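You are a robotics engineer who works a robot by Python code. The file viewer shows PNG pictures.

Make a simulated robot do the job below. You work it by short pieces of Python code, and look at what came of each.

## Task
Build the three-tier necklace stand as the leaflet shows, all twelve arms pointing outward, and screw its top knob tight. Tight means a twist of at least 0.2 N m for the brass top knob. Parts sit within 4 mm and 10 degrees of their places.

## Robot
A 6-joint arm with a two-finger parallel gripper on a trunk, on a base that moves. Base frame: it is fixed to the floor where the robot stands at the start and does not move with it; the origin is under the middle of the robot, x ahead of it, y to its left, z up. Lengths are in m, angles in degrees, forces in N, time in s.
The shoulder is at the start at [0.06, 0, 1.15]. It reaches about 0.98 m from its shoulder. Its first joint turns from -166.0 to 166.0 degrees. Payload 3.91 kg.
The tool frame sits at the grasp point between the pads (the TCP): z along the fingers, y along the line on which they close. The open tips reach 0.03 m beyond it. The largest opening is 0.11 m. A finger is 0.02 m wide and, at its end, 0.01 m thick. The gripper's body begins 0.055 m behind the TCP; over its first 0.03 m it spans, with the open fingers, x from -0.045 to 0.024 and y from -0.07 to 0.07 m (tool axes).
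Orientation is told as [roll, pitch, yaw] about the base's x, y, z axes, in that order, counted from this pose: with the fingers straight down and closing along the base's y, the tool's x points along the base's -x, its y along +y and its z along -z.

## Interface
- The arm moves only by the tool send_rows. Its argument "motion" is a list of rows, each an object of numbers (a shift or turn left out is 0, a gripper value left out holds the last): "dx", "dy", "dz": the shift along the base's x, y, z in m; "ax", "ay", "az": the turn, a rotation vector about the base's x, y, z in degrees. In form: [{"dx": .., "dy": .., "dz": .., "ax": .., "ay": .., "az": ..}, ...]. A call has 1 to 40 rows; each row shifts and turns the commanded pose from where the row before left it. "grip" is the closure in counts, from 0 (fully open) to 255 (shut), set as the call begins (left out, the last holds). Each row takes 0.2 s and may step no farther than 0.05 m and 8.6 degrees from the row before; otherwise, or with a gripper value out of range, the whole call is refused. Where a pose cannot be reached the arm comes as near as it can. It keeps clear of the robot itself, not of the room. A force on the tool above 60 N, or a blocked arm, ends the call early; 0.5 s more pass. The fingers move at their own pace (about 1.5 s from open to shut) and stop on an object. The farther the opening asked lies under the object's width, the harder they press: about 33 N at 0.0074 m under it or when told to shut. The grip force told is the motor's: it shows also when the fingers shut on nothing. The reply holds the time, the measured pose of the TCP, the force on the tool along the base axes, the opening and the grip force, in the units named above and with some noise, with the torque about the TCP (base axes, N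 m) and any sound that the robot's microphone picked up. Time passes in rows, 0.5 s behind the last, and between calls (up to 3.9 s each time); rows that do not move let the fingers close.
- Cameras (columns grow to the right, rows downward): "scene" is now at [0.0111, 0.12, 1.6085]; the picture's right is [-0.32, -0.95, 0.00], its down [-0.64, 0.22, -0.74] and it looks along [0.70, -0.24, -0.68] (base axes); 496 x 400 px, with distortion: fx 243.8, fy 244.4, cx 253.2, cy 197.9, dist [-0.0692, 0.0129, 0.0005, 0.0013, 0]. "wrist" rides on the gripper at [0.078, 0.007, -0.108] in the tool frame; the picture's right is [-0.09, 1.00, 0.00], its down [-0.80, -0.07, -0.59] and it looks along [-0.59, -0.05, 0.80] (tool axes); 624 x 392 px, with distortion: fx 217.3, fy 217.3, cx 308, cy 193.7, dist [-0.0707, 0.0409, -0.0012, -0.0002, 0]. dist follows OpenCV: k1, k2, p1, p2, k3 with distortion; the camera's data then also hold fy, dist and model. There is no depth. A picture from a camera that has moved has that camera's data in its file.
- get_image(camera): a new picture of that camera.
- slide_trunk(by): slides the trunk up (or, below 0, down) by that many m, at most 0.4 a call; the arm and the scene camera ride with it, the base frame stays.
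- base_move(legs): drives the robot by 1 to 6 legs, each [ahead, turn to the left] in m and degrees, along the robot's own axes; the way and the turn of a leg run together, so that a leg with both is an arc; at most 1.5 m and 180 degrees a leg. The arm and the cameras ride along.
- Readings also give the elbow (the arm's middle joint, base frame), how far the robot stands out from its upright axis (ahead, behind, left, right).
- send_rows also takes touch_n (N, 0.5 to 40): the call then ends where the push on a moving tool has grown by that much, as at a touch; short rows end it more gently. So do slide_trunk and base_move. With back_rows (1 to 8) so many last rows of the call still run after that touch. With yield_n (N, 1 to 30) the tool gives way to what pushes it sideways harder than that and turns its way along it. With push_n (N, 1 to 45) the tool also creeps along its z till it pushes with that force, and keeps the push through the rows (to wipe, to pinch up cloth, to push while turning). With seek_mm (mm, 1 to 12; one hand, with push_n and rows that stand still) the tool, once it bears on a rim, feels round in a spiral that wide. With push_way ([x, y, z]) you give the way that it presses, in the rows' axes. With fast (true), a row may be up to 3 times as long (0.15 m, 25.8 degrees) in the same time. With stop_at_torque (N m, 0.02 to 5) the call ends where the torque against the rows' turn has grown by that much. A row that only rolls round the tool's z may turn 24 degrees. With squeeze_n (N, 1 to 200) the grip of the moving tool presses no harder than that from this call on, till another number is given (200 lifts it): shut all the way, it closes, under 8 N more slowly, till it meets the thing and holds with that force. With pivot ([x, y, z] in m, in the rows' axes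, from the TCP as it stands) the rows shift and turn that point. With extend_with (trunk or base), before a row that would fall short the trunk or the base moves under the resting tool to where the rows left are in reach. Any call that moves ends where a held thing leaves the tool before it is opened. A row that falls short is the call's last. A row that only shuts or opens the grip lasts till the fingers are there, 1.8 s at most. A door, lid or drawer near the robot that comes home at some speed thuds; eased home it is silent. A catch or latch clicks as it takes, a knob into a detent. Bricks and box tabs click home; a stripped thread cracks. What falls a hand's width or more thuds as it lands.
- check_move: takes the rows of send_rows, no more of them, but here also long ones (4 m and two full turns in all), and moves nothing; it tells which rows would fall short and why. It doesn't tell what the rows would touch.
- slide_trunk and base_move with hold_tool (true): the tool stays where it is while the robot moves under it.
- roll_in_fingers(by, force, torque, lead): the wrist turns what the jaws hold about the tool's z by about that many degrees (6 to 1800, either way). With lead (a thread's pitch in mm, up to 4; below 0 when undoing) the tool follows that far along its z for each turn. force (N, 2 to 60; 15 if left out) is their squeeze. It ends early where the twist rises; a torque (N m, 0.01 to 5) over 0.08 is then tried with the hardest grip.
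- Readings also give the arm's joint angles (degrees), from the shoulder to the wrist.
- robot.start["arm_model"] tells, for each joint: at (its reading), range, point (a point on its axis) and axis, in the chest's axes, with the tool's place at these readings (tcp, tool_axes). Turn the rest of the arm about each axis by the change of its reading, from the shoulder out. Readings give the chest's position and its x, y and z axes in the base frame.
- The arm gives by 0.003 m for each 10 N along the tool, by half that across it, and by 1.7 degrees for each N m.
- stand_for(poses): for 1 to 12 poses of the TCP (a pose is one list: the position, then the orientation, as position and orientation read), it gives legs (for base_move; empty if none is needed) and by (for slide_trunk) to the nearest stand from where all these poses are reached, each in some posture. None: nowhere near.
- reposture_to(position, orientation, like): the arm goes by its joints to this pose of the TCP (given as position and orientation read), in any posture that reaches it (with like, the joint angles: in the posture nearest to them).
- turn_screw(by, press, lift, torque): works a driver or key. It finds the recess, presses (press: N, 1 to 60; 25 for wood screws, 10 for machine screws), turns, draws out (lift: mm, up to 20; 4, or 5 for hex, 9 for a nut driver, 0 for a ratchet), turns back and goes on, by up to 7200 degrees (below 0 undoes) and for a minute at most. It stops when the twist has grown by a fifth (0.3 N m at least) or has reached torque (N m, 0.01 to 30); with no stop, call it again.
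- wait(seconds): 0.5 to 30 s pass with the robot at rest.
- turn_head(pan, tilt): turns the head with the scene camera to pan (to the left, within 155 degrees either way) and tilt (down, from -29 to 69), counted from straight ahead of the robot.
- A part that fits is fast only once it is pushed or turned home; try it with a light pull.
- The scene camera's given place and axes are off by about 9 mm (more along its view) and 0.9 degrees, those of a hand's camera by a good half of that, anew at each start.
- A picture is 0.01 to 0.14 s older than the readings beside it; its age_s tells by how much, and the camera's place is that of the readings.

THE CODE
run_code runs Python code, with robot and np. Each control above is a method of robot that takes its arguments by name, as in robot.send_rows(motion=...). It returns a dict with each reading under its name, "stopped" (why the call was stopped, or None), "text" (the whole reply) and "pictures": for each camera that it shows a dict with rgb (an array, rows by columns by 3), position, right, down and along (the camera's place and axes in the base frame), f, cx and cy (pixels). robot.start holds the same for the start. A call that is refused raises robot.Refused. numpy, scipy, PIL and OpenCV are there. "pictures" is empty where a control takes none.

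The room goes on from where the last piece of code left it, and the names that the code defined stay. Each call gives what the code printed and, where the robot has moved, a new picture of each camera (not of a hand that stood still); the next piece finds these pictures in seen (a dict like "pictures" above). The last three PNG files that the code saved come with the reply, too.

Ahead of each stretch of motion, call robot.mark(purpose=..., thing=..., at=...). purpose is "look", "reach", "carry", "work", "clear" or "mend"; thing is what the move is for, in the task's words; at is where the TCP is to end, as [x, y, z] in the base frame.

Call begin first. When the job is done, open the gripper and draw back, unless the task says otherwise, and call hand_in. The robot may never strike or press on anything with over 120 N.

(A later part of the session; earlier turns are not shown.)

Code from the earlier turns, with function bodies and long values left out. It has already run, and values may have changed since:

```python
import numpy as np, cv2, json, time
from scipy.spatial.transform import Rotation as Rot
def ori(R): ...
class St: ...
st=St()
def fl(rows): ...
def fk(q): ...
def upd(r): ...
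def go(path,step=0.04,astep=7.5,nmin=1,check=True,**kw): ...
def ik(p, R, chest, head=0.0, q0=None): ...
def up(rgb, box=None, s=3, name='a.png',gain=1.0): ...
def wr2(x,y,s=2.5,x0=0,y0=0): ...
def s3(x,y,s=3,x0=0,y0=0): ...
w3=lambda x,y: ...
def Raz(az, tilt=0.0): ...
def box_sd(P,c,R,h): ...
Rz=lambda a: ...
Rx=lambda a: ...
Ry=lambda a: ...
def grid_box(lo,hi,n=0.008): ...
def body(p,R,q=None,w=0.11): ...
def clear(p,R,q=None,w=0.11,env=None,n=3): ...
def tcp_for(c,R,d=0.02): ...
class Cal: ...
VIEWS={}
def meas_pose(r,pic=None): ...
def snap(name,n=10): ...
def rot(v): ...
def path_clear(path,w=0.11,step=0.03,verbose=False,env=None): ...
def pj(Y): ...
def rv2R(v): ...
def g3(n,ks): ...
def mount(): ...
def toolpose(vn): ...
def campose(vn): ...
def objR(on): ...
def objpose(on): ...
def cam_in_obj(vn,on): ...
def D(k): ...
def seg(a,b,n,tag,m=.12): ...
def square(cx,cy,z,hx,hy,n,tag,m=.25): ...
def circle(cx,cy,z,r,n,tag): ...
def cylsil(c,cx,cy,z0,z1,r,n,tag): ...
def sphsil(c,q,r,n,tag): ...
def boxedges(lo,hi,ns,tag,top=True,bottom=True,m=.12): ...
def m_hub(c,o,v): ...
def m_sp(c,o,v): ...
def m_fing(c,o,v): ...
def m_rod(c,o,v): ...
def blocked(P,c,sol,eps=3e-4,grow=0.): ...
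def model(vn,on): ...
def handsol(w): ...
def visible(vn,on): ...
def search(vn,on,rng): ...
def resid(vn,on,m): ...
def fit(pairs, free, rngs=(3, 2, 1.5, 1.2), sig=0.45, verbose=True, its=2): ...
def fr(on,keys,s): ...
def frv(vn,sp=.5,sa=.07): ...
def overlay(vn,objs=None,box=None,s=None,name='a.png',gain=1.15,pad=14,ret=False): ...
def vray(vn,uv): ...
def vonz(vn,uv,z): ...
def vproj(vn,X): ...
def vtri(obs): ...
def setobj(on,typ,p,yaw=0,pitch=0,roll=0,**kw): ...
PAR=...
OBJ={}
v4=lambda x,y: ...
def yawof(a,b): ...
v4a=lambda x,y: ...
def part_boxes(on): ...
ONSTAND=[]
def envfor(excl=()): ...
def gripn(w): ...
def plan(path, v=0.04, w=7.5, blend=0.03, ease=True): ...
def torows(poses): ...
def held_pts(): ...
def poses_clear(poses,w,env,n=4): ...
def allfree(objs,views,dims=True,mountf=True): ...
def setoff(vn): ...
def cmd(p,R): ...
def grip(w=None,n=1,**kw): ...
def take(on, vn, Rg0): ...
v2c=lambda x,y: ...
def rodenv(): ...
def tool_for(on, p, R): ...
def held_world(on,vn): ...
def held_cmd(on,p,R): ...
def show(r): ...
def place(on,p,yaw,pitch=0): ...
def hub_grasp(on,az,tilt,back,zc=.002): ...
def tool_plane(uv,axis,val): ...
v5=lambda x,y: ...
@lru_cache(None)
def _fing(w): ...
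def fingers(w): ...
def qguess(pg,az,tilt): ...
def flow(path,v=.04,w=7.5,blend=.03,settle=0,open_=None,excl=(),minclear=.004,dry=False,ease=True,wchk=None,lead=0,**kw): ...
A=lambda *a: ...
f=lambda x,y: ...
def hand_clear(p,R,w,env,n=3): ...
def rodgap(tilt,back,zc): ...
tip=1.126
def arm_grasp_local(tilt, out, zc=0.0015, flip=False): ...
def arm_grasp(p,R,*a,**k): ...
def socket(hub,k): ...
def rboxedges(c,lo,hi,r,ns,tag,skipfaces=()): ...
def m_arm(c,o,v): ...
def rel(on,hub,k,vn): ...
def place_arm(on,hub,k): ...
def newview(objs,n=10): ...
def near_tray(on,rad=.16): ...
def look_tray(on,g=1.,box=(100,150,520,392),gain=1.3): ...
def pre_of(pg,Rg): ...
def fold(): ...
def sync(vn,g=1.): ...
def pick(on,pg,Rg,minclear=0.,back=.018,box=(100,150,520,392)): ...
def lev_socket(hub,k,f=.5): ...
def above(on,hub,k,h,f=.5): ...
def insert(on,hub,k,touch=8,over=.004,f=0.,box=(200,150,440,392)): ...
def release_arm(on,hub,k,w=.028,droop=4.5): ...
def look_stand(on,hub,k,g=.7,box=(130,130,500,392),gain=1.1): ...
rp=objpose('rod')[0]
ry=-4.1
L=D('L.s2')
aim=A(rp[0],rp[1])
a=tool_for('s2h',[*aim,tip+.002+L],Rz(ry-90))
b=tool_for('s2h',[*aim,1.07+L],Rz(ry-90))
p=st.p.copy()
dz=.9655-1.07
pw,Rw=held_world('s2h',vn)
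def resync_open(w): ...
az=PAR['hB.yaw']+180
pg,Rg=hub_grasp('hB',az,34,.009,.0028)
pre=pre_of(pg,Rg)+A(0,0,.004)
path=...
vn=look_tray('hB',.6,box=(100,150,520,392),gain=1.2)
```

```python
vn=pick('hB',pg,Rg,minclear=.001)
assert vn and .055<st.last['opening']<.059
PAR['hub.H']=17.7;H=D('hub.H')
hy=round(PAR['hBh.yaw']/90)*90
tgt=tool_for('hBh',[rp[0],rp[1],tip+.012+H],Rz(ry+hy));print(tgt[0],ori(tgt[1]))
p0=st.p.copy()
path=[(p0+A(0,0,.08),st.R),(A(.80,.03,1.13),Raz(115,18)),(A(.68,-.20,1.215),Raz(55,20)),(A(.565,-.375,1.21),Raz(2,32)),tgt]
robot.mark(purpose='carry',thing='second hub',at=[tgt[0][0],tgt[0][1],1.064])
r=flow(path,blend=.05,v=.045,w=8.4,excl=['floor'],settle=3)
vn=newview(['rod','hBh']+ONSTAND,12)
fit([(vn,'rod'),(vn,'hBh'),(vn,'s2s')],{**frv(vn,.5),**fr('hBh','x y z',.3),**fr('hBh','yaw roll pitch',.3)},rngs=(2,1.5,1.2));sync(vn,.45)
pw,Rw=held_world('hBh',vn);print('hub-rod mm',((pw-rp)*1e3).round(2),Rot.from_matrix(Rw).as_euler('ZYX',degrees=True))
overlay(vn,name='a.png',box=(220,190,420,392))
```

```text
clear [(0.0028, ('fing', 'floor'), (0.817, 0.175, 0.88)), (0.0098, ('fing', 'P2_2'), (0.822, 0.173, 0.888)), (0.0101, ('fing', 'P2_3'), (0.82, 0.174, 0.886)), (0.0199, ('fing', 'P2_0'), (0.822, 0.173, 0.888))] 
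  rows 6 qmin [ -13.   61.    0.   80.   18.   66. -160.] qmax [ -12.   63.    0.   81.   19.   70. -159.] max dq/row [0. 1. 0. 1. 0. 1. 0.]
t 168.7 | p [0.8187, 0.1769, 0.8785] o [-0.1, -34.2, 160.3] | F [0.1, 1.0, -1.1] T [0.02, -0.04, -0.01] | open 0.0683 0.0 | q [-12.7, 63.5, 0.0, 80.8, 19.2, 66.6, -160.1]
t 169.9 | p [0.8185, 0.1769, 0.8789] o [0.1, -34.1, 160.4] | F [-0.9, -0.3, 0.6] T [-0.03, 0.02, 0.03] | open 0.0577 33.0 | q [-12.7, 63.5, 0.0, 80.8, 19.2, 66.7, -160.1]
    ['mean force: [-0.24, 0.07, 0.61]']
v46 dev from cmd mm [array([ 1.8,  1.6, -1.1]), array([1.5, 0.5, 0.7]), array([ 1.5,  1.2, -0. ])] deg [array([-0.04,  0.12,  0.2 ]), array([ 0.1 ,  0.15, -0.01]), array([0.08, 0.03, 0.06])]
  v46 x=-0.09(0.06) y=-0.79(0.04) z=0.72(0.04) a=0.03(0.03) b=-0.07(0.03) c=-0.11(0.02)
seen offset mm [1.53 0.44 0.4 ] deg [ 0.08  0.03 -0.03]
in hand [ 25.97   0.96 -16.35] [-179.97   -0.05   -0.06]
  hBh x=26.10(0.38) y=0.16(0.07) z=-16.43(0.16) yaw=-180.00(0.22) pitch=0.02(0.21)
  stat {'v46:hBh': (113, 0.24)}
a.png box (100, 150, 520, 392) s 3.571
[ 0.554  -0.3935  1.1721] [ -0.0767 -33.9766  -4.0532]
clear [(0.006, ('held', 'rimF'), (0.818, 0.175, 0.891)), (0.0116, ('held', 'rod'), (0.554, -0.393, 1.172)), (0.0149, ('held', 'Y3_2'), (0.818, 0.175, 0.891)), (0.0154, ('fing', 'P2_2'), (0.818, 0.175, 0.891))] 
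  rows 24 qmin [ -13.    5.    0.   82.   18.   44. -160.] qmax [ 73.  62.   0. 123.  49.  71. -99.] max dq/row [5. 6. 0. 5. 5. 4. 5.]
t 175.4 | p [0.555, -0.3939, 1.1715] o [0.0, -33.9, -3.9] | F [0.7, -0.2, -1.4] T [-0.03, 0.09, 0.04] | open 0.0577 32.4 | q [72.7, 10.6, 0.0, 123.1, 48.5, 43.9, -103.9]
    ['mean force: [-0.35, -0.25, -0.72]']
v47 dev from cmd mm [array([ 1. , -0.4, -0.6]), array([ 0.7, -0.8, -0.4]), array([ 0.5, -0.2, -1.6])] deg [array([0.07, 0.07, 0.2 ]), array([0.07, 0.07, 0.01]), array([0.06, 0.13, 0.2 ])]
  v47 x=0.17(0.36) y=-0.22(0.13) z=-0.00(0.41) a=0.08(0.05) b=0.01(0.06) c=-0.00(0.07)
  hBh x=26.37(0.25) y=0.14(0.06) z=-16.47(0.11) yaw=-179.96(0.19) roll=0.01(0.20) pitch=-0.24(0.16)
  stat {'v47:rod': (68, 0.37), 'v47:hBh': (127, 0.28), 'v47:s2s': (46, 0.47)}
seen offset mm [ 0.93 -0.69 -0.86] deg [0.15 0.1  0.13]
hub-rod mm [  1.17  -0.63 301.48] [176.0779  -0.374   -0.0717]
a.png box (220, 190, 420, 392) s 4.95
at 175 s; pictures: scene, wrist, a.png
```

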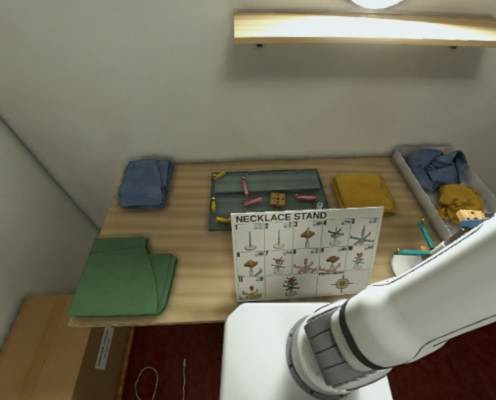

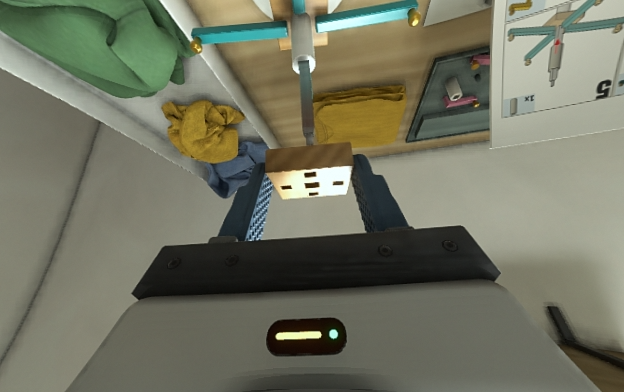

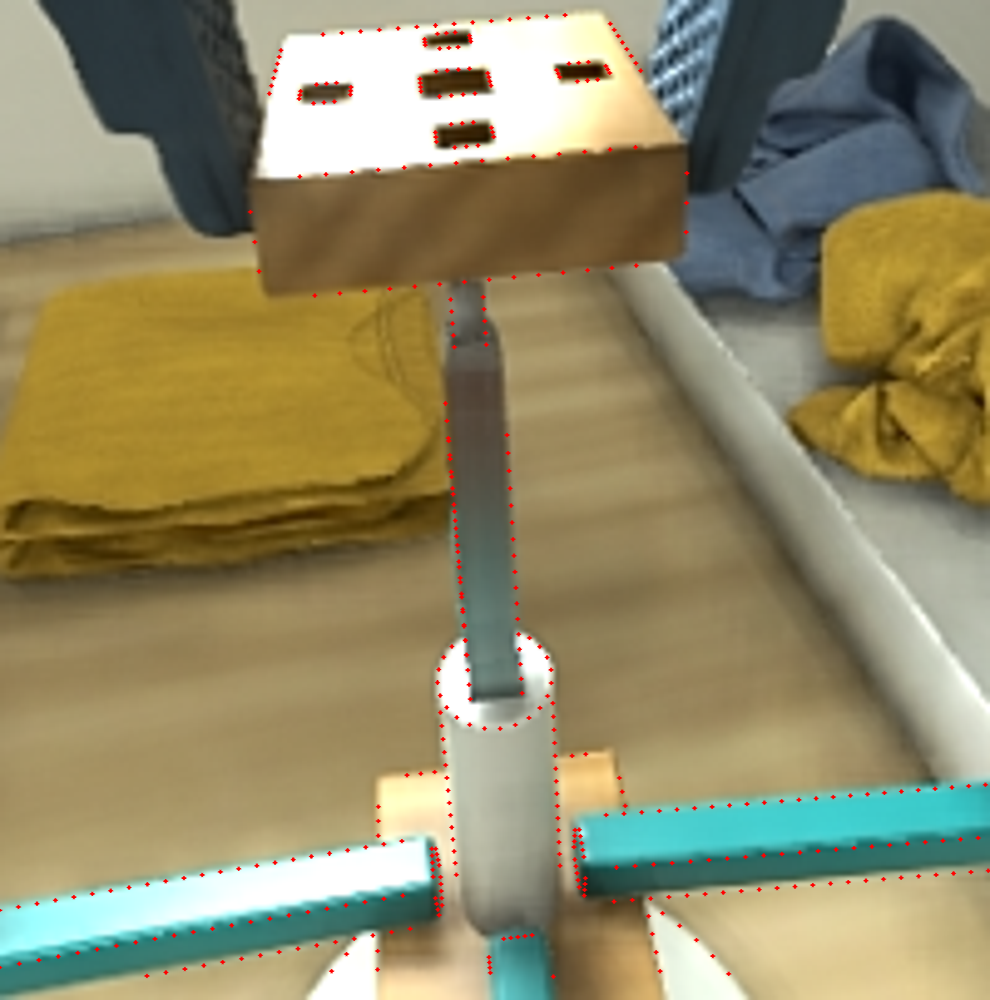

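```python
sync(vn,.3)
a=tool_for('hBh',[*aim,tip+.002+H],Rz(ry+hy));b=tool_for('hBh',[*aim,1.030-.004+H],Rz(ry+hy))
r=flow([a,b],v=.005,blend=.002,ease=False,excl=['s2s'],minclear=None,touch_n=6)
vn=newview(['rod','hBh']+ONSTAND,10)
fit([(vn,o) for o in ('rod','hCs','T1s','T2s','s2s')],frv(vn,.5),rngs=(2,1.5,1.2))
pw,Rw=held_world('hBh',vn);print('top',pw,Rot.from_matrix(Rw).as_euler('ZYX',degrees=True))
overlay(vn,name='a.png',box=(110,150,520,392),gain=1)
```

```text
seen offset mm [ 0.51 -0.38 -0.47] deg [0.08 0.05 0.07]
t 180.7 | p [0.5531, -0.3936, 1.0657] o [-0.1, -34.5, -4.0] | F [-0.4, 1.1, 1.0] T [-0.05, -0.03, -0.01] | open 0.0577 32.9 | q [73.0, 22.6, 0.0, 128.1, 66.8, 35.1, -127.4]
    ["stopped in row 23: the force on the tool changed by as much as was asked; the commanded pose now lies on the row's line, as far along as the tool got"]
v48 dev from cmd mm [array([-0.6, -0.2,  0. ]), array([ 0.2,  0.2, -0.1]), array([ 0.3, -0.2, -0.9])] deg [array([-0.11, -0.25,  0.08]), array([-0.02, -0.24,  0.16]), array([ 0.05, -0.18,  0.11])]
  v48 x=-0.65(0.16) y=0.02(0.07) z=-0.40(0.13) a=-0.02(0.03) b=0.04(0.06) c=-0.04(0.04)
  stat {'v48:rod': (47, 0.12), 'v48:hCs': (42, 0.5), 'v48:T1s': (124, 0.51), 'v48:T2s': (125, 0.38), 'v48:s2s': (22, 0.44)}
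top [ 0.5793 -0.3952  1.0487] [175.9769   0.1845   0.0355]
a.png box (110, 150, 520, 392) s 3.659
at 181 s; pictures: scene, wrist, a.png
```

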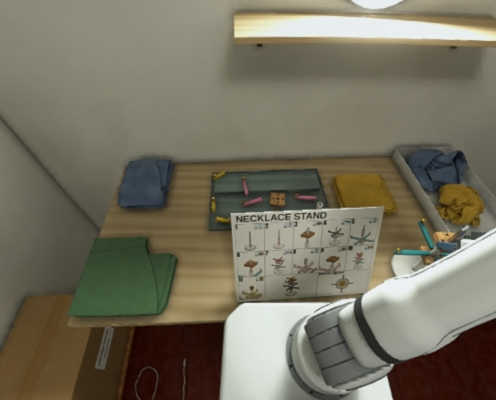

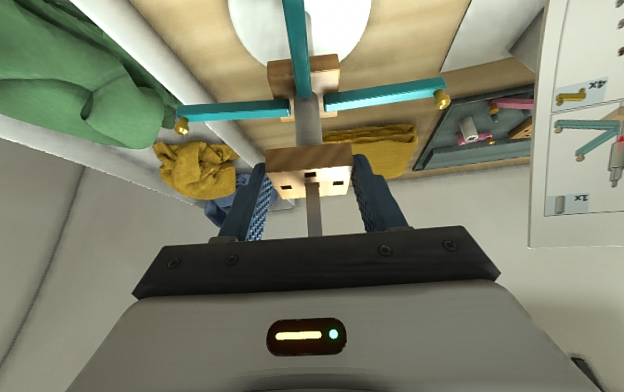

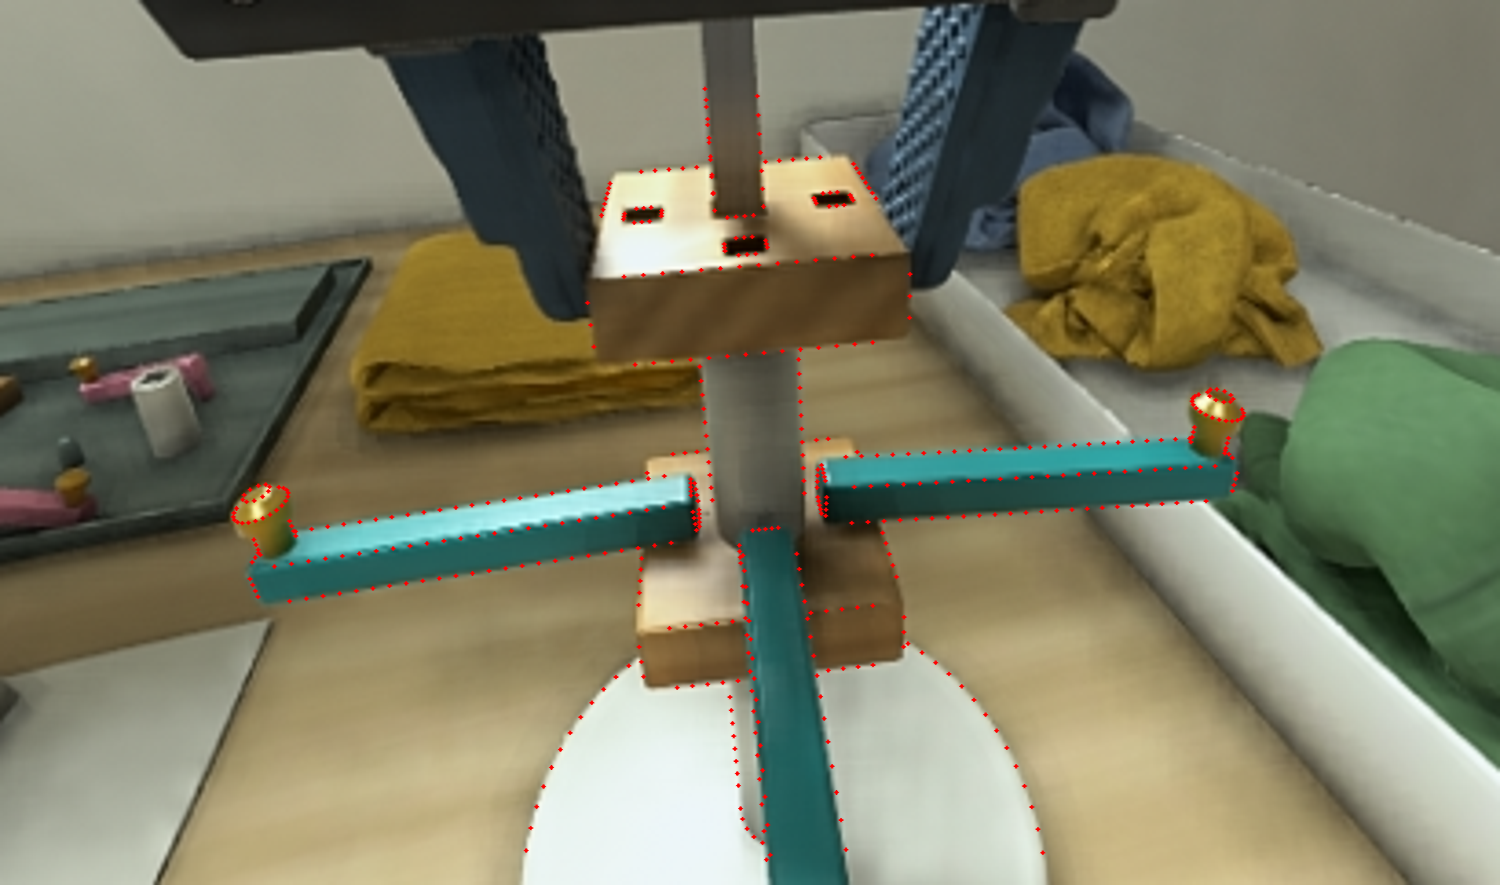

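```python
place('hB',[.5799,-.3953,1.0485],-4.05)
PT,PO=6,.008
for on,k,flip in (('P3',1,False),('P2',2,False),('P1',0,True),('P4',3,False)):
    tl=0 if flip else PT
    pg,Rg=arm_grasp(*objpose(on),tl,PO,zc=.002,flip=flip);az=yawof([0,0],-Rg[:2,0])
    q,e,o=clear(pg,Rg,qguess(pg,az,15),.028,envfor([on]));print(on,round(az),pg,q.round(0),round(e,3),o)
    pg,Rg=arm_grasp(*socket('hBs',k),tl,PO,zc=.002,flip=flip);az=yawof([0,0],-Rg[:2,0])
    q,e,o=clear(pg,Rg,qguess(pg,az,5),.028,envfor(['hBs']));print('   at',k,round(az),pg,q.round(0),round(e,3),o)
pg,Rg=arm_grasp(*objpose('P3'),PT,PO,zc=.002);pre=pre_of(pg,Rg)
path=[(A(.51,-.389,1.115),Raz(-4,32)),(A(.53,-.33,1.20),Raz(-12,18)),(A(.74,-.21,1.18),Raz(-55,8)),(A(.87,-.085,1.02),Raz(-98,14)),(pre,Rg)]
flow(path,blend=.06,v=.047,w=8.4,dry=True,wchk=.07,excl=['hBs'])
```

```text
P3 -103 [ 0.8803 -0.0735  0.8923] [  1.  55.   0.  94. -30.  39. 126.] 0.0 [(0.014, 'fing', 'floor'), (0.014, 'fing', 's3_0'), (0.0271, 'fing', 'ridge')]
   at 1 -94 [ 0.5821 -0.3642  1.0814] [ 52.  20.   0. 121.  -7.  35.  47.] 0.0 [(0.0131, 'hand', 'rod'), (0.0151, 'fing', 'rod'), (0.0238, 'fing', 's2s_0')]
P2 -76 [0.8648 0.1435 0.8923] [-21.  54.   0.  95. -31.  37. 124.] 0.0 [(0.014, 'fing', 'floor'), (0.0228, 'fing', 'P1_0'), (0.0237, 'fing', 'ridge')]
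   at 2 -4 [ 0.5488 -0.3931  1.0814] [ 62.  21.   0. 119.   8.  37. -65.] 0.0 [(0.0132, 'hand', 'rod'), (0.0157, 'fing', 'rod'), (0.0238, 'fing', 's2s_0')]
P1 12 [0.9093 0.1855 0.8963] [-17.  57.   0.  84.   0.  38.   6.] 0.0 [(0.002, 'fing', 'ridge'), (0.0196, 'fing', 'floor'), (0.0372, 'fing', 'P2_0')]
   at 0 -4 [ 0.6078 -0.3973  1.0805] [ 54.  26.   0. 111.  -0.  44. -50.] 0.0 [(0.0091, 'hand', 'rod'), (0.015, 'fing', 'rod'), (0.0217, 'fing', 's2s_0')]
P4 85 [ 0.779  -0.0334  0.8923] [  12.   47.    0.  116.   45.   27. -140.] 0.0 [(0.0042, 'fing', 'rimF'), (0.014, 'fing', 'floor'), (0.044, 'fing', 's3_0')]
   at 3 86 [ 0.5777 -0.4264  1.0814] [  60.   29.    0.  106.    4.   51. -149.] 0.0 [(0.0132, 'hand', 'rod'), (0.0156, 'fing', 'rod'), (0.0238, 'fing', 's2s_0')]
clear [(0.0193, ('fing', 's3_0'), (0.882, -0.065, 0.929)), (0.0294, ('hand', 'rod'), (0.546, -0.393, 1.075)), (0.03, ('fing', 'rod'), (0.546, -0.393, 1.075)), (0.0309, ('fing', 's2s_0'), (0.546, -0.393, 1.075))] 
  rows 17 qmin [   0.   -1.    0.   94.  -28.   36. -125.] qmax [ 76.  51.   0. 129.  64.  46. 124.] max dq/row [ 9.  8.  0.  5. 16.  3. 25.]
at 181 s; pictures: none, as the robot has not moved
```

```python
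def pick(on,pg,Rg,minclear=0.,back=.018,box=(100,150,520,392),open_=None):
    r=flow([(pg-Rg[:,2]*back,Rg),(pg,Rg)],v=.008,blend=.008,ease=False,excl=[on],minclear=minclear,touch_n=4,open_=open_)
    if r['stopped'] is not None: return None
    r=grip()
    vn=newview([o for o in near_tray(on)]);others=[o for o in VIEWS[vn]['objs'] if o!=on]
    fit([(vn,o) for o in VIEWS[vn]['objs']],frv(vn,.5,.08),rngs=(2,1.5,1.2),verbose=2);sync(vn,.5)
    take(on,vn,Rg);h=on+'h';VIEWS[vn]['objs']=others+[h]
    if OBJ[h]['type']=='arm': PAR[h+'.y']=.1;PAR[h+'.yaw']=round(PAR[h+'.yaw']/180)*180.;PAR[h+'.roll']=0.
    fit([(vn,h)],{**fr(h,'x y z',.5),**fr(h,'yaw pitch',.4)},rngs=(2,1.5,1.2))
    overlay(vn,name='a.png',box=box,gain=1.3);return vn
robot.mark(purpose='clear',thing='second hub',at=[.51,-.389,1.115])
resync_open(.070)
robot.mark(purpose='reach',thing='pink arm',at=pg.tolist())
r=flow(path,blend=.06,v=.047,w=8.4,excl=['hBs'],settle=2)
vn=look_tray('P3',.5,box=(130,170,500,392),gain=1.2)
```

```text
t 181.2 | p [0.5531, -0.3935, 1.0655] o [-0.1, -34.5, -4.0] | F [0.2, -0.5, 0.2] T [0.04, 0.03, -0.02] | open 0.0694 0.1 | q [73.1, 22.6, 0.0, 128.1, 66.8, 35.1, -127.4]
    ['mean force: [-0.29, 0.27, 0.25]']
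clear [(0.0193, ('fing', 's3_0'), (0.882, -0.065, 0.929)), (0.0297, ('fing', 'rod'), (0.545, -0.393, 1.074)), (0.03, ('hand', 'rod'), (0.545, -0.393, 1.074)), (0.0309, ('fing', 's2s_0'), (0.545, -0.393, 1.074))] 
  rows 17 qmin [   0.   -1.    0.   94.  -28.   36. -125.] qmax [ 76.  51.   0. 129.  64.  46. 124.] max dq/row [ 9.  8.  0.  5. 16.  3. 25.]
t 185.3 | p [0.8838, -0.0635, 0.9289] o [-0.4, -18.4, -102.4] | F [-0.2, -0.6, 0.2] T [0.03, 0.02, 0.0] | open 0.0694 0.0 | q [0.1, 51.3, 0.0, 93.5, -26.7, 42.9, 123.4]
    ['mean force: [0.0, -0.3, 0.1]']
v49 dev from cmd mm [array([1.6, 1.3, 0. ]), array([2.7, 1.2, 0.6]), array([ 2.6,  1.5, -0.9])] deg [array([0.34, 0.31, 0.03]), array([ 0.39,  0.32, -0.07]), array([0.54, 0.32, 0.  ])]
  v49 x=0.51(0.10) y=0.03(0.15) z=0.16(0.18) a=0.07(0.08) b=-0.04(0.08) c=-0.08(0.06)
  stat {'v49:s3': (32, 0.48), 'v49:P3': (126, 0.44), 'v49:P4': (142, 0.22)}
seen offset mm [2.65 1.36 0.06] deg [ 0.49  0.28 -0.09]
a.png box (130, 170, 500, 392) s 4.054
at 185 s; pictures: scene, wrist, a.png
```

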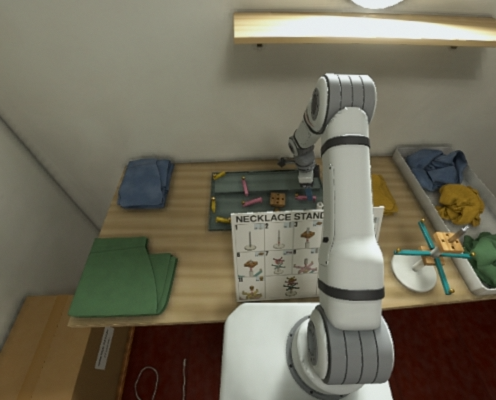

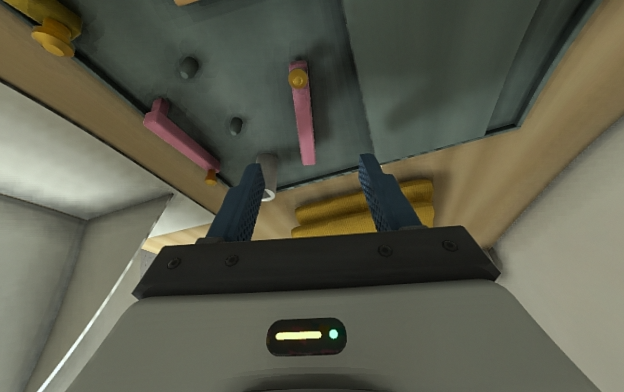

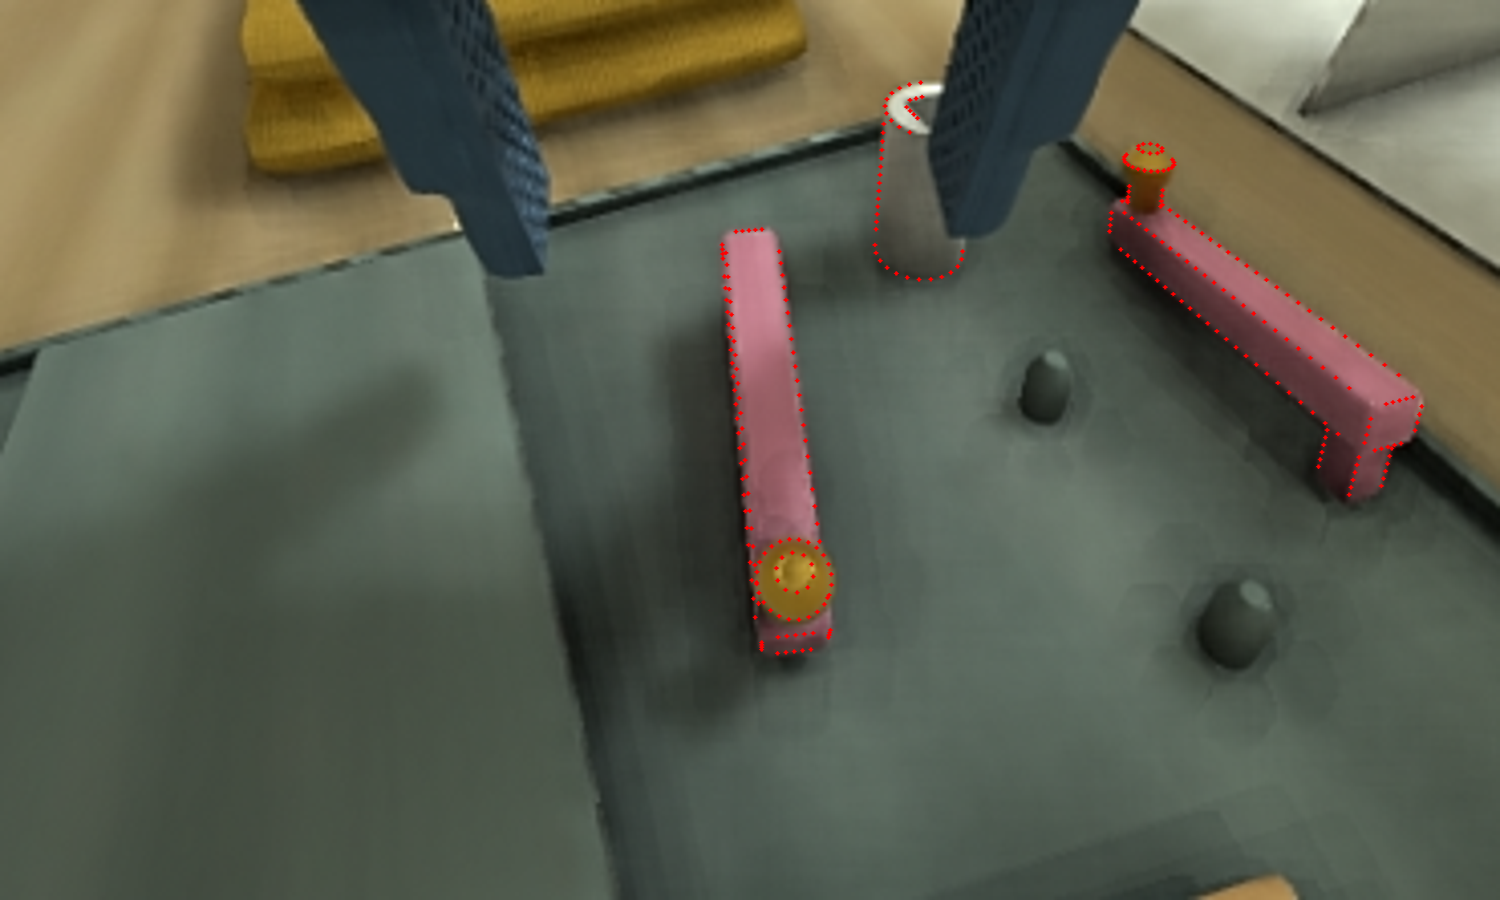

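```python
vn=pick('P3',pg,Rg,open_=.028)
assert vn and .009<st.last['opening']<.0125
tgt=above('P3h','hBs',1,.023,0.);print(tgt[0],ori(tgt[1]))
p0=st.p.copy()
path=[(p0+A(0,0,.07),st.R),(A(.76,-.28,1.14),Raz(-97,8)),(A(.595,-.342,1.16),Raz(-94,6)),tgt]
robot.mark(purpose='carry',thing='pink arm',at=(tgt[0]-A(0,0,.023)).tolist())
r=flow(path,blend=.05,v=.045,w=8.2,excl=['floor'],settle=3)
def look_stand(on,hub,k,g=.55,box=(130,130,500,392),gain=1.1):
    vn=newview(['rod']+ONSTAND+([on] if on else []),12)
    use=['rod']+[o for o in ONSTAND if OBJ[o]['type']!='arm']+([on] if on else [])
    free={**frv(vn,.5),**fr(hub,'x y',.5),**fr(hub,'z',.3),**fr(hub,'yaw',1.5),**fr(hub,'pitch roll',1.)}
    if on: free.update({**fr(on,'x y z',.25),**fr(on,'yaw pitch',.25)})
    fit([(vn,o) for o in use],free,rngs=(3,2,1.5,1.2));sync(vn,g)
    if on: rel(on,hub,k,vn)
    overlay(vn,name='a.png',box=box,gain=gain);return vn
vn=look_stand('P3h','hBs',1)
```

```text
clear [(0.014, ('fing', 'floor'), (0.88, -0.074, 0.892)), (0.014, ('fing', 's3_0'), (0.88, -0.074, 0.892)), (0.0271, ('fing', 'ridge'), (0.881, -0.071, 0.9)), (0.0452, ('fing', 'rimR'), (0.88, -0.074, 0.892))] 
  rows 5 qmin [  0.  52.   0.  94. -30.  39. 124.] qmax [  1.  55.   0.  94. -27.  42. 126.] max dq/row [0. 1. 0. 0. 1. 1. 1.]
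t 187.2 | p [0.8802, -0.0737, 0.8918] o [0.1, -18.7, -102.7] | F [-0.2, 0.2, 0.1] T [0.01, -0.02, 0.0] | open 0.0284 0.1 | q [0.9, 55.0, 0.0, 93.7, -30.0, 39.1, 126.5]
t 187.9 | p [0.8797, -0.0736, 0.8923] o [0.1, -18.7, -102.7] | F [0.0, 0.2, -1.6] T [0.02, -0.01, 0.03] | open 0.0109 33.0 | q [0.9, 54.9, 0.0, 93.7, -30.0, 39.1, 126.5]
    ['mean force: [0.19, -0.33, -0.01]']
v50 dev from cmd mm [array([-0.6, -0.1, -0. ]), array([0.3, 0.2, 0.5]), array([ 0.8,  0.6, -1.2])] deg [array([-0.05, -0.09, -0.11]), array([-0.12, -0.19, -0.06]), array([-0.01, -0.15, -0.13])]
  v50 x=-0.06(0.07) y=0.23(0.10) z=0.23(0.14) a=0.04(0.07) b=0.06(0.06) c=0.08(0.05)
seen offset mm [ 0.01  0.41 -0.04] deg [-0.02 -0.08 -0.02]
in hand [ 18.48   0.05 -29.6 ] [-179.96   12.66    0.09]
  P3h x=18.33(0.28) y=0.09(0.17) z=-29.28(0.30) yaw=-180.03(0.17) pitch=12.62(0.26)
  stat {'v50:P3h': (98, 0.48)}
a.png box (100, 150, 520, 392) s 3.571
[ 0.582  -0.3639  1.1041] [  0.0057  -6.0482 -94.0251]
clear [(0.007, ('held', 'hBs_0'), (0.582, -0.364, 1.104)), (0.0094, ('held', 'rod'), (0.582, -0.364, 1.104)), (0.0129, ('fing', 'rod'), (0.582, -0.364, 1.104)), (0.0222, ('fing', 's3_0'), (0.88, -0.073, 0.903))] 
  rows 15 qmin [  1.  12.   0.  94. -29.  38.  47.] qmax [ 52.  54.   0. 120.  -6.  49. 126.] max dq/row [5. 5. 0. 4. 3. 5. 8.]
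t 191.6 | p [0.581, -0.364, 1.1043] o [-0.1, -6.2, -94.0] | F [-0.4, -0.8, -0.8] T [-0.01, 0.01, -0.02] | open 0.0109 32.7 | q [52.5, 17.0, 0.0, 120.4, -6.8, 38.2, 46.8]
    ['mean force: [-0.02, -0.08, -0.41]']
v51 dev from cmd mm [array([-1. , -0.1,  0.2]), array([-0.9, -0.4,  0.8]), array([-0.6,  0.4, -0.4])] deg [array([-0.14,  0.12,  0.01]), array([-0.16,  0.11, -0.09]), array([-0.03,  0.1 , -0.01])]
  v51 x=0.13(0.17) y=-0.11(0.25) z=0.02(0.34) a=0.01(0.06) b=0.01(0.04) c=0.00(0.07)
  hBs x=580.15(0.28) y=-395.08(0.33) z=1048.47(0.29) yaw=-4.37(0.81) pitch=-0.03(0.92) roll=-0.61(0.85)
  P3h x=18.21(0.16) y=0.17(0.15) z=-29.25(0.20) yaw=-179.94(0.14) pitch=12.58(0.18)
  stat {'v51:rod': (60, 0.11), 'v51:s1s': (4, 0.32), 'v51:hCs': (28, 0.4), 'v51:hBs': (35, 0.67), 'v51:P3h': (90, 0.62)}
seen offset mm [-0.75 -0.16  0.2 ] deg [-0.1   0.12 -0.02]
peg tip in socket frame mm [-0.51  1.08  7.52] ypr [ 0.38 -0.54  0.12]
a.png box (130, 130, 500, 392) s 3.817
at 192 s; pictures: scene, wrist, a.png
```

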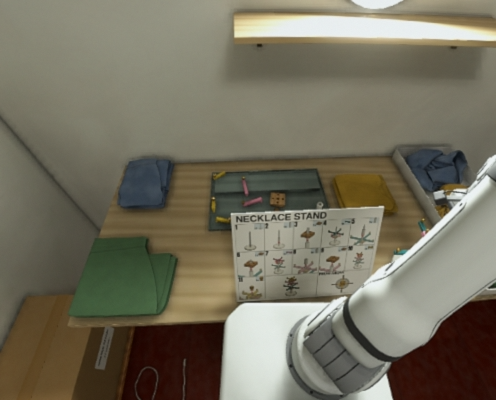

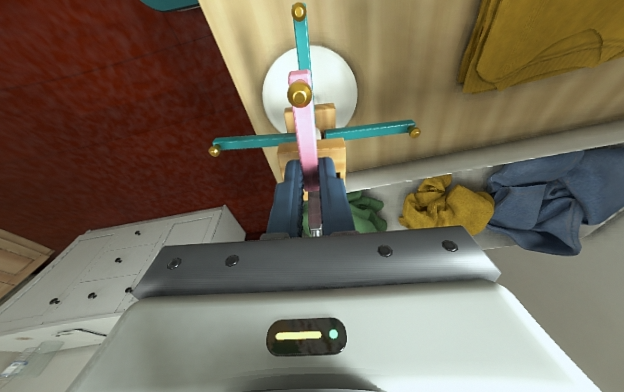

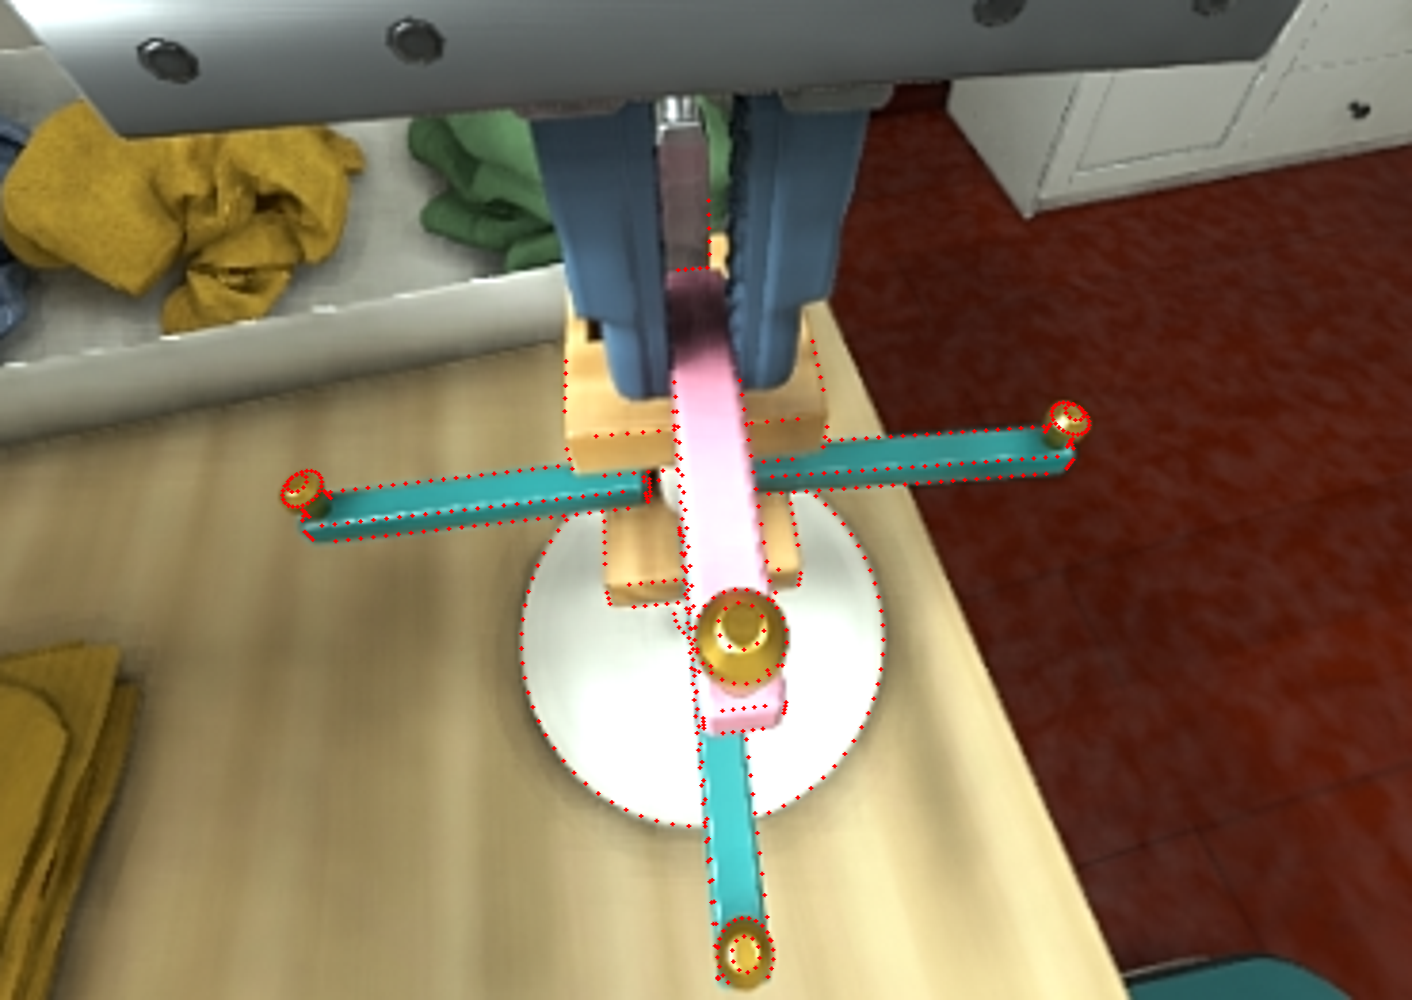

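```python
def insert(on,hub,k,touch=8,over=.004,f=0.,box=(200,150,440,392)):
    r=flow([above(on,hub,k,.0185,f),above(on,hub,k,-over,f)],v=.003,blend=0,ease=False,minclear=None,touch_n=touch)
    vn=newview(['rod']+ONSTAND+[on],8)
    fit([(vn,o) for o in ['rod',on]+[o for o in ONSTAND if OBJ[o]['type']!='arm' and o!=hub]],{**frv(vn,.5),**fr(on,'x y z',.2),**fr(on,'yaw pitch',.3)},rngs=(2,1.5,1.2),verbose=2);rel(on,hub,k,vn)
    overlay(vn,name='a.png',box=box,gain=1.0);return vn
vn=insert('P3h','hBs',1)
```

```text
t 194.4 | p [0.5809, -0.3644, 1.0811] o [-0.1, -6.3, -94.0] | F [-0.4, -0.3, 2.8] T [-0.04, 0.02, -0.04] | open 0.0109 33.0 | q [52.5, 19.4, 0.0, 121.4, -7.4, 34.8, 47.5]
    ["stopped in row 10: the force on the tool changed by as much as was asked; the commanded pose now lies on the row's line, as far along as the tool got"]
v52 dev from cmd mm [array([-1.5, -0.6, -0.4]), array([-1.1, -0.9,  0.6]), array([-1.2, -0.6, -0. ])] deg [array([-0.21,  0.1 ,  0.42]), array([-0.16,  0.09,  0.35]), array([-0.  ,  0.03,  0.38])]
  v52 x=0.46(0.14) y=0.04(0.24) z=-0.09(0.33) a=0.01(0.06) b=0.00(0.04) c=0.00(0.07)
  P3h x=18.19(0.15) y=0.24(0.14) z=-29.22(0.17) yaw=-179.87(0.14) pitch=12.45(0.19)
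peg tip in socket frame mm [ -0.59   0.7  -15.35] ypr [ 0.45 -0.62  0.07]
a.png box (200, 150, 440, 392) s 4.132
at 194 s; pictures: scene, wrist, a.png
```

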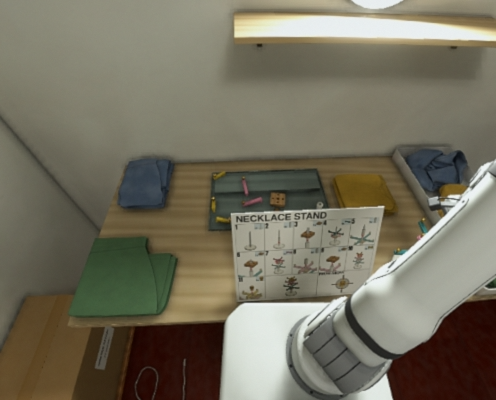

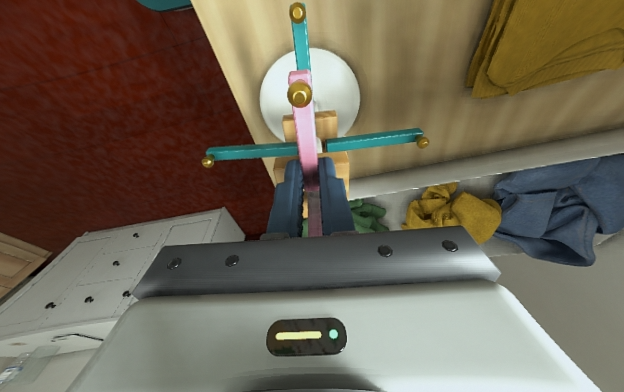

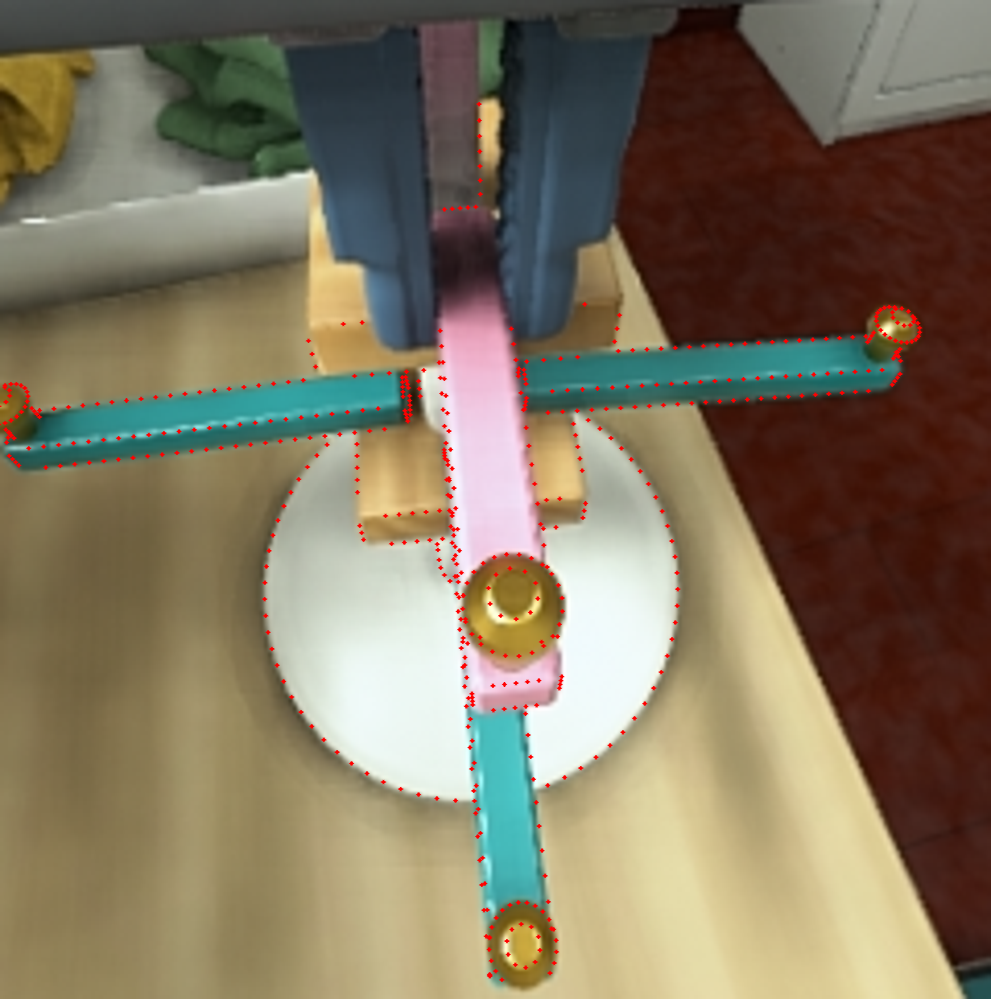

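```python
import inspect
robot.mark(purpose='clear',thing='pink arm',at=[.595,-.342,1.16])
release_arm('P3','hBs',1)
pg,Rg=arm_grasp(*objpose('P2'),PT,PO,zc=.002);pp=pre_of(pg,Rg);print(pg,pp,yawof([0,0],-Rg[:2,0]))
path=[(st.p-st.R[:,2]*.035+A(0,0,.005),st.R),(A(.62,-.32,1.17),Raz(-88,4)),(A(.78,-.18,1.15),Raz(-76,4)),(pp+A(0,0,.07),Rg),(pp,Rg)]
flow(path,v=.045,w=8.3,blend=.05,excl=['P3s','hBs'],dry=True)
```

```text
t 195.2 | p [0.5817, -0.3629, 1.0806] o [-0.1, -6.3, -94.5] | F [0.6, 0.5, 1.0] T [-0.02, 0.01, -0.01] | open 0.028 0.0 | q [52.4, 19.6, 0.0, 121.4, -7.5, 34.6, 48.2]
    ['mean force: [0.26, 0.57, 0.84]']
[0.8648 0.1435 0.8923] [0.8626 0.1521 0.9289] -76.10356699519453
clear [(0.0161, ('fing', 'rod'), (0.582, -0.362, 1.092)), (0.0238, ('hand', 'rod'), (0.582, -0.362, 1.092)), (0.03, ('fing', 'P2_0'), (0.863, 0.152, 0.929)), (0.0318, ('fing', 'P1_0'), (0.863, 0.152, 0.929))] 
  rows 18 qmin [-22.  11.   0.  96. -29.  36.  45.] qmax [ 52.  50.   0. 121.  -4.  50. 122.] max dq/row [6. 5. 0. 4. 3. 6. 8.]
at 195 s; pictures: scene, wrist
```

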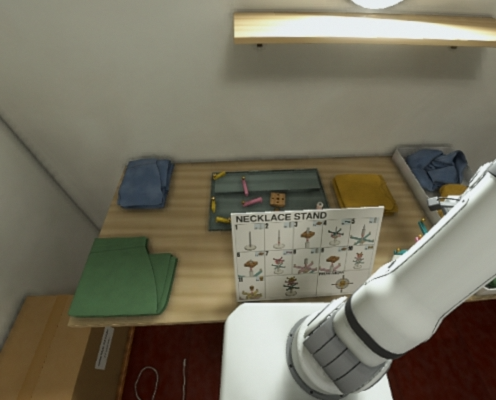

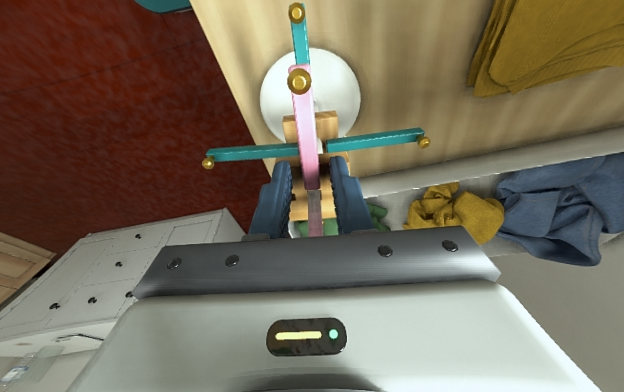

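```python
robot.mark(purpose='reach',thing='pink arm',at=pg.tolist())
flow(path,v=.045,w=8.3,blend=.05,settle=2,excl=['P3s','hBs'])
vn=look_tray('P2',g=.55)
```

```text
clear [(0.0161, ('fing', 'rod'), (0.582, -0.362, 1.092)), (0.0238, ('hand', 'rod'), (0.582, -0.362, 1.092)), (0.03, ('fing', 'P2_0'), (0.863, 0.152, 0.929)), (0.0318, ('fing', 'P1_0'), (0.863, 0.152, 0.929))] 
  rows 18 qmin [-22.  11.   0.  96. -29.  36.  45.] qmax [ 52.  50.   0. 121.  -4.  50. 122.] max dq/row [6. 5. 0. 4. 3. 6. 8.]
t 199.5 | p [0.8628, 0.1521, 0.9284] o [0.3, -18.2, -76.0] | F [0.9, 0.4, -0.4] T [0.01, 0.0, 0.0] | open 0.028 0.1 | q [-22.1, 50.1, 0.0, 96.3, -28.9, 39.8, 121.5]
    ['mean force: [-0.04, 0.08, -0.18]']
v53 dev from cmd mm [array([ 0.2,  0. , -0.5]), array([-0.7, -0.5,  0.7]), array([-0.1,  1.7,  0.2])] deg [array([ 0.3 , -0.22,  0.2 ]), array([ 0.27, -0.08,  0.11]), array([ 0.47, -0.02,  0.27])]
  v53 x=-0.28(0.09) y=-0.06(0.08) z=0.06(0.09) a=-0.10(0.05) b=0.07(0.05) c=-0.04(0.03)
  stat {'v53:hA': (92, 0.26), 'v53:P1': (130, 0.27), 'v53:P2': (129, 0.33), 'v53:Y4': (142, 0.28)}
seen offset mm [-0.42  0.34  0.07] deg [ 0.25 -0.03  0.16]
a.png box (100, 150, 520, 392) s 3.571
at 200 s; pictures: scene, wrist, a.png
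```

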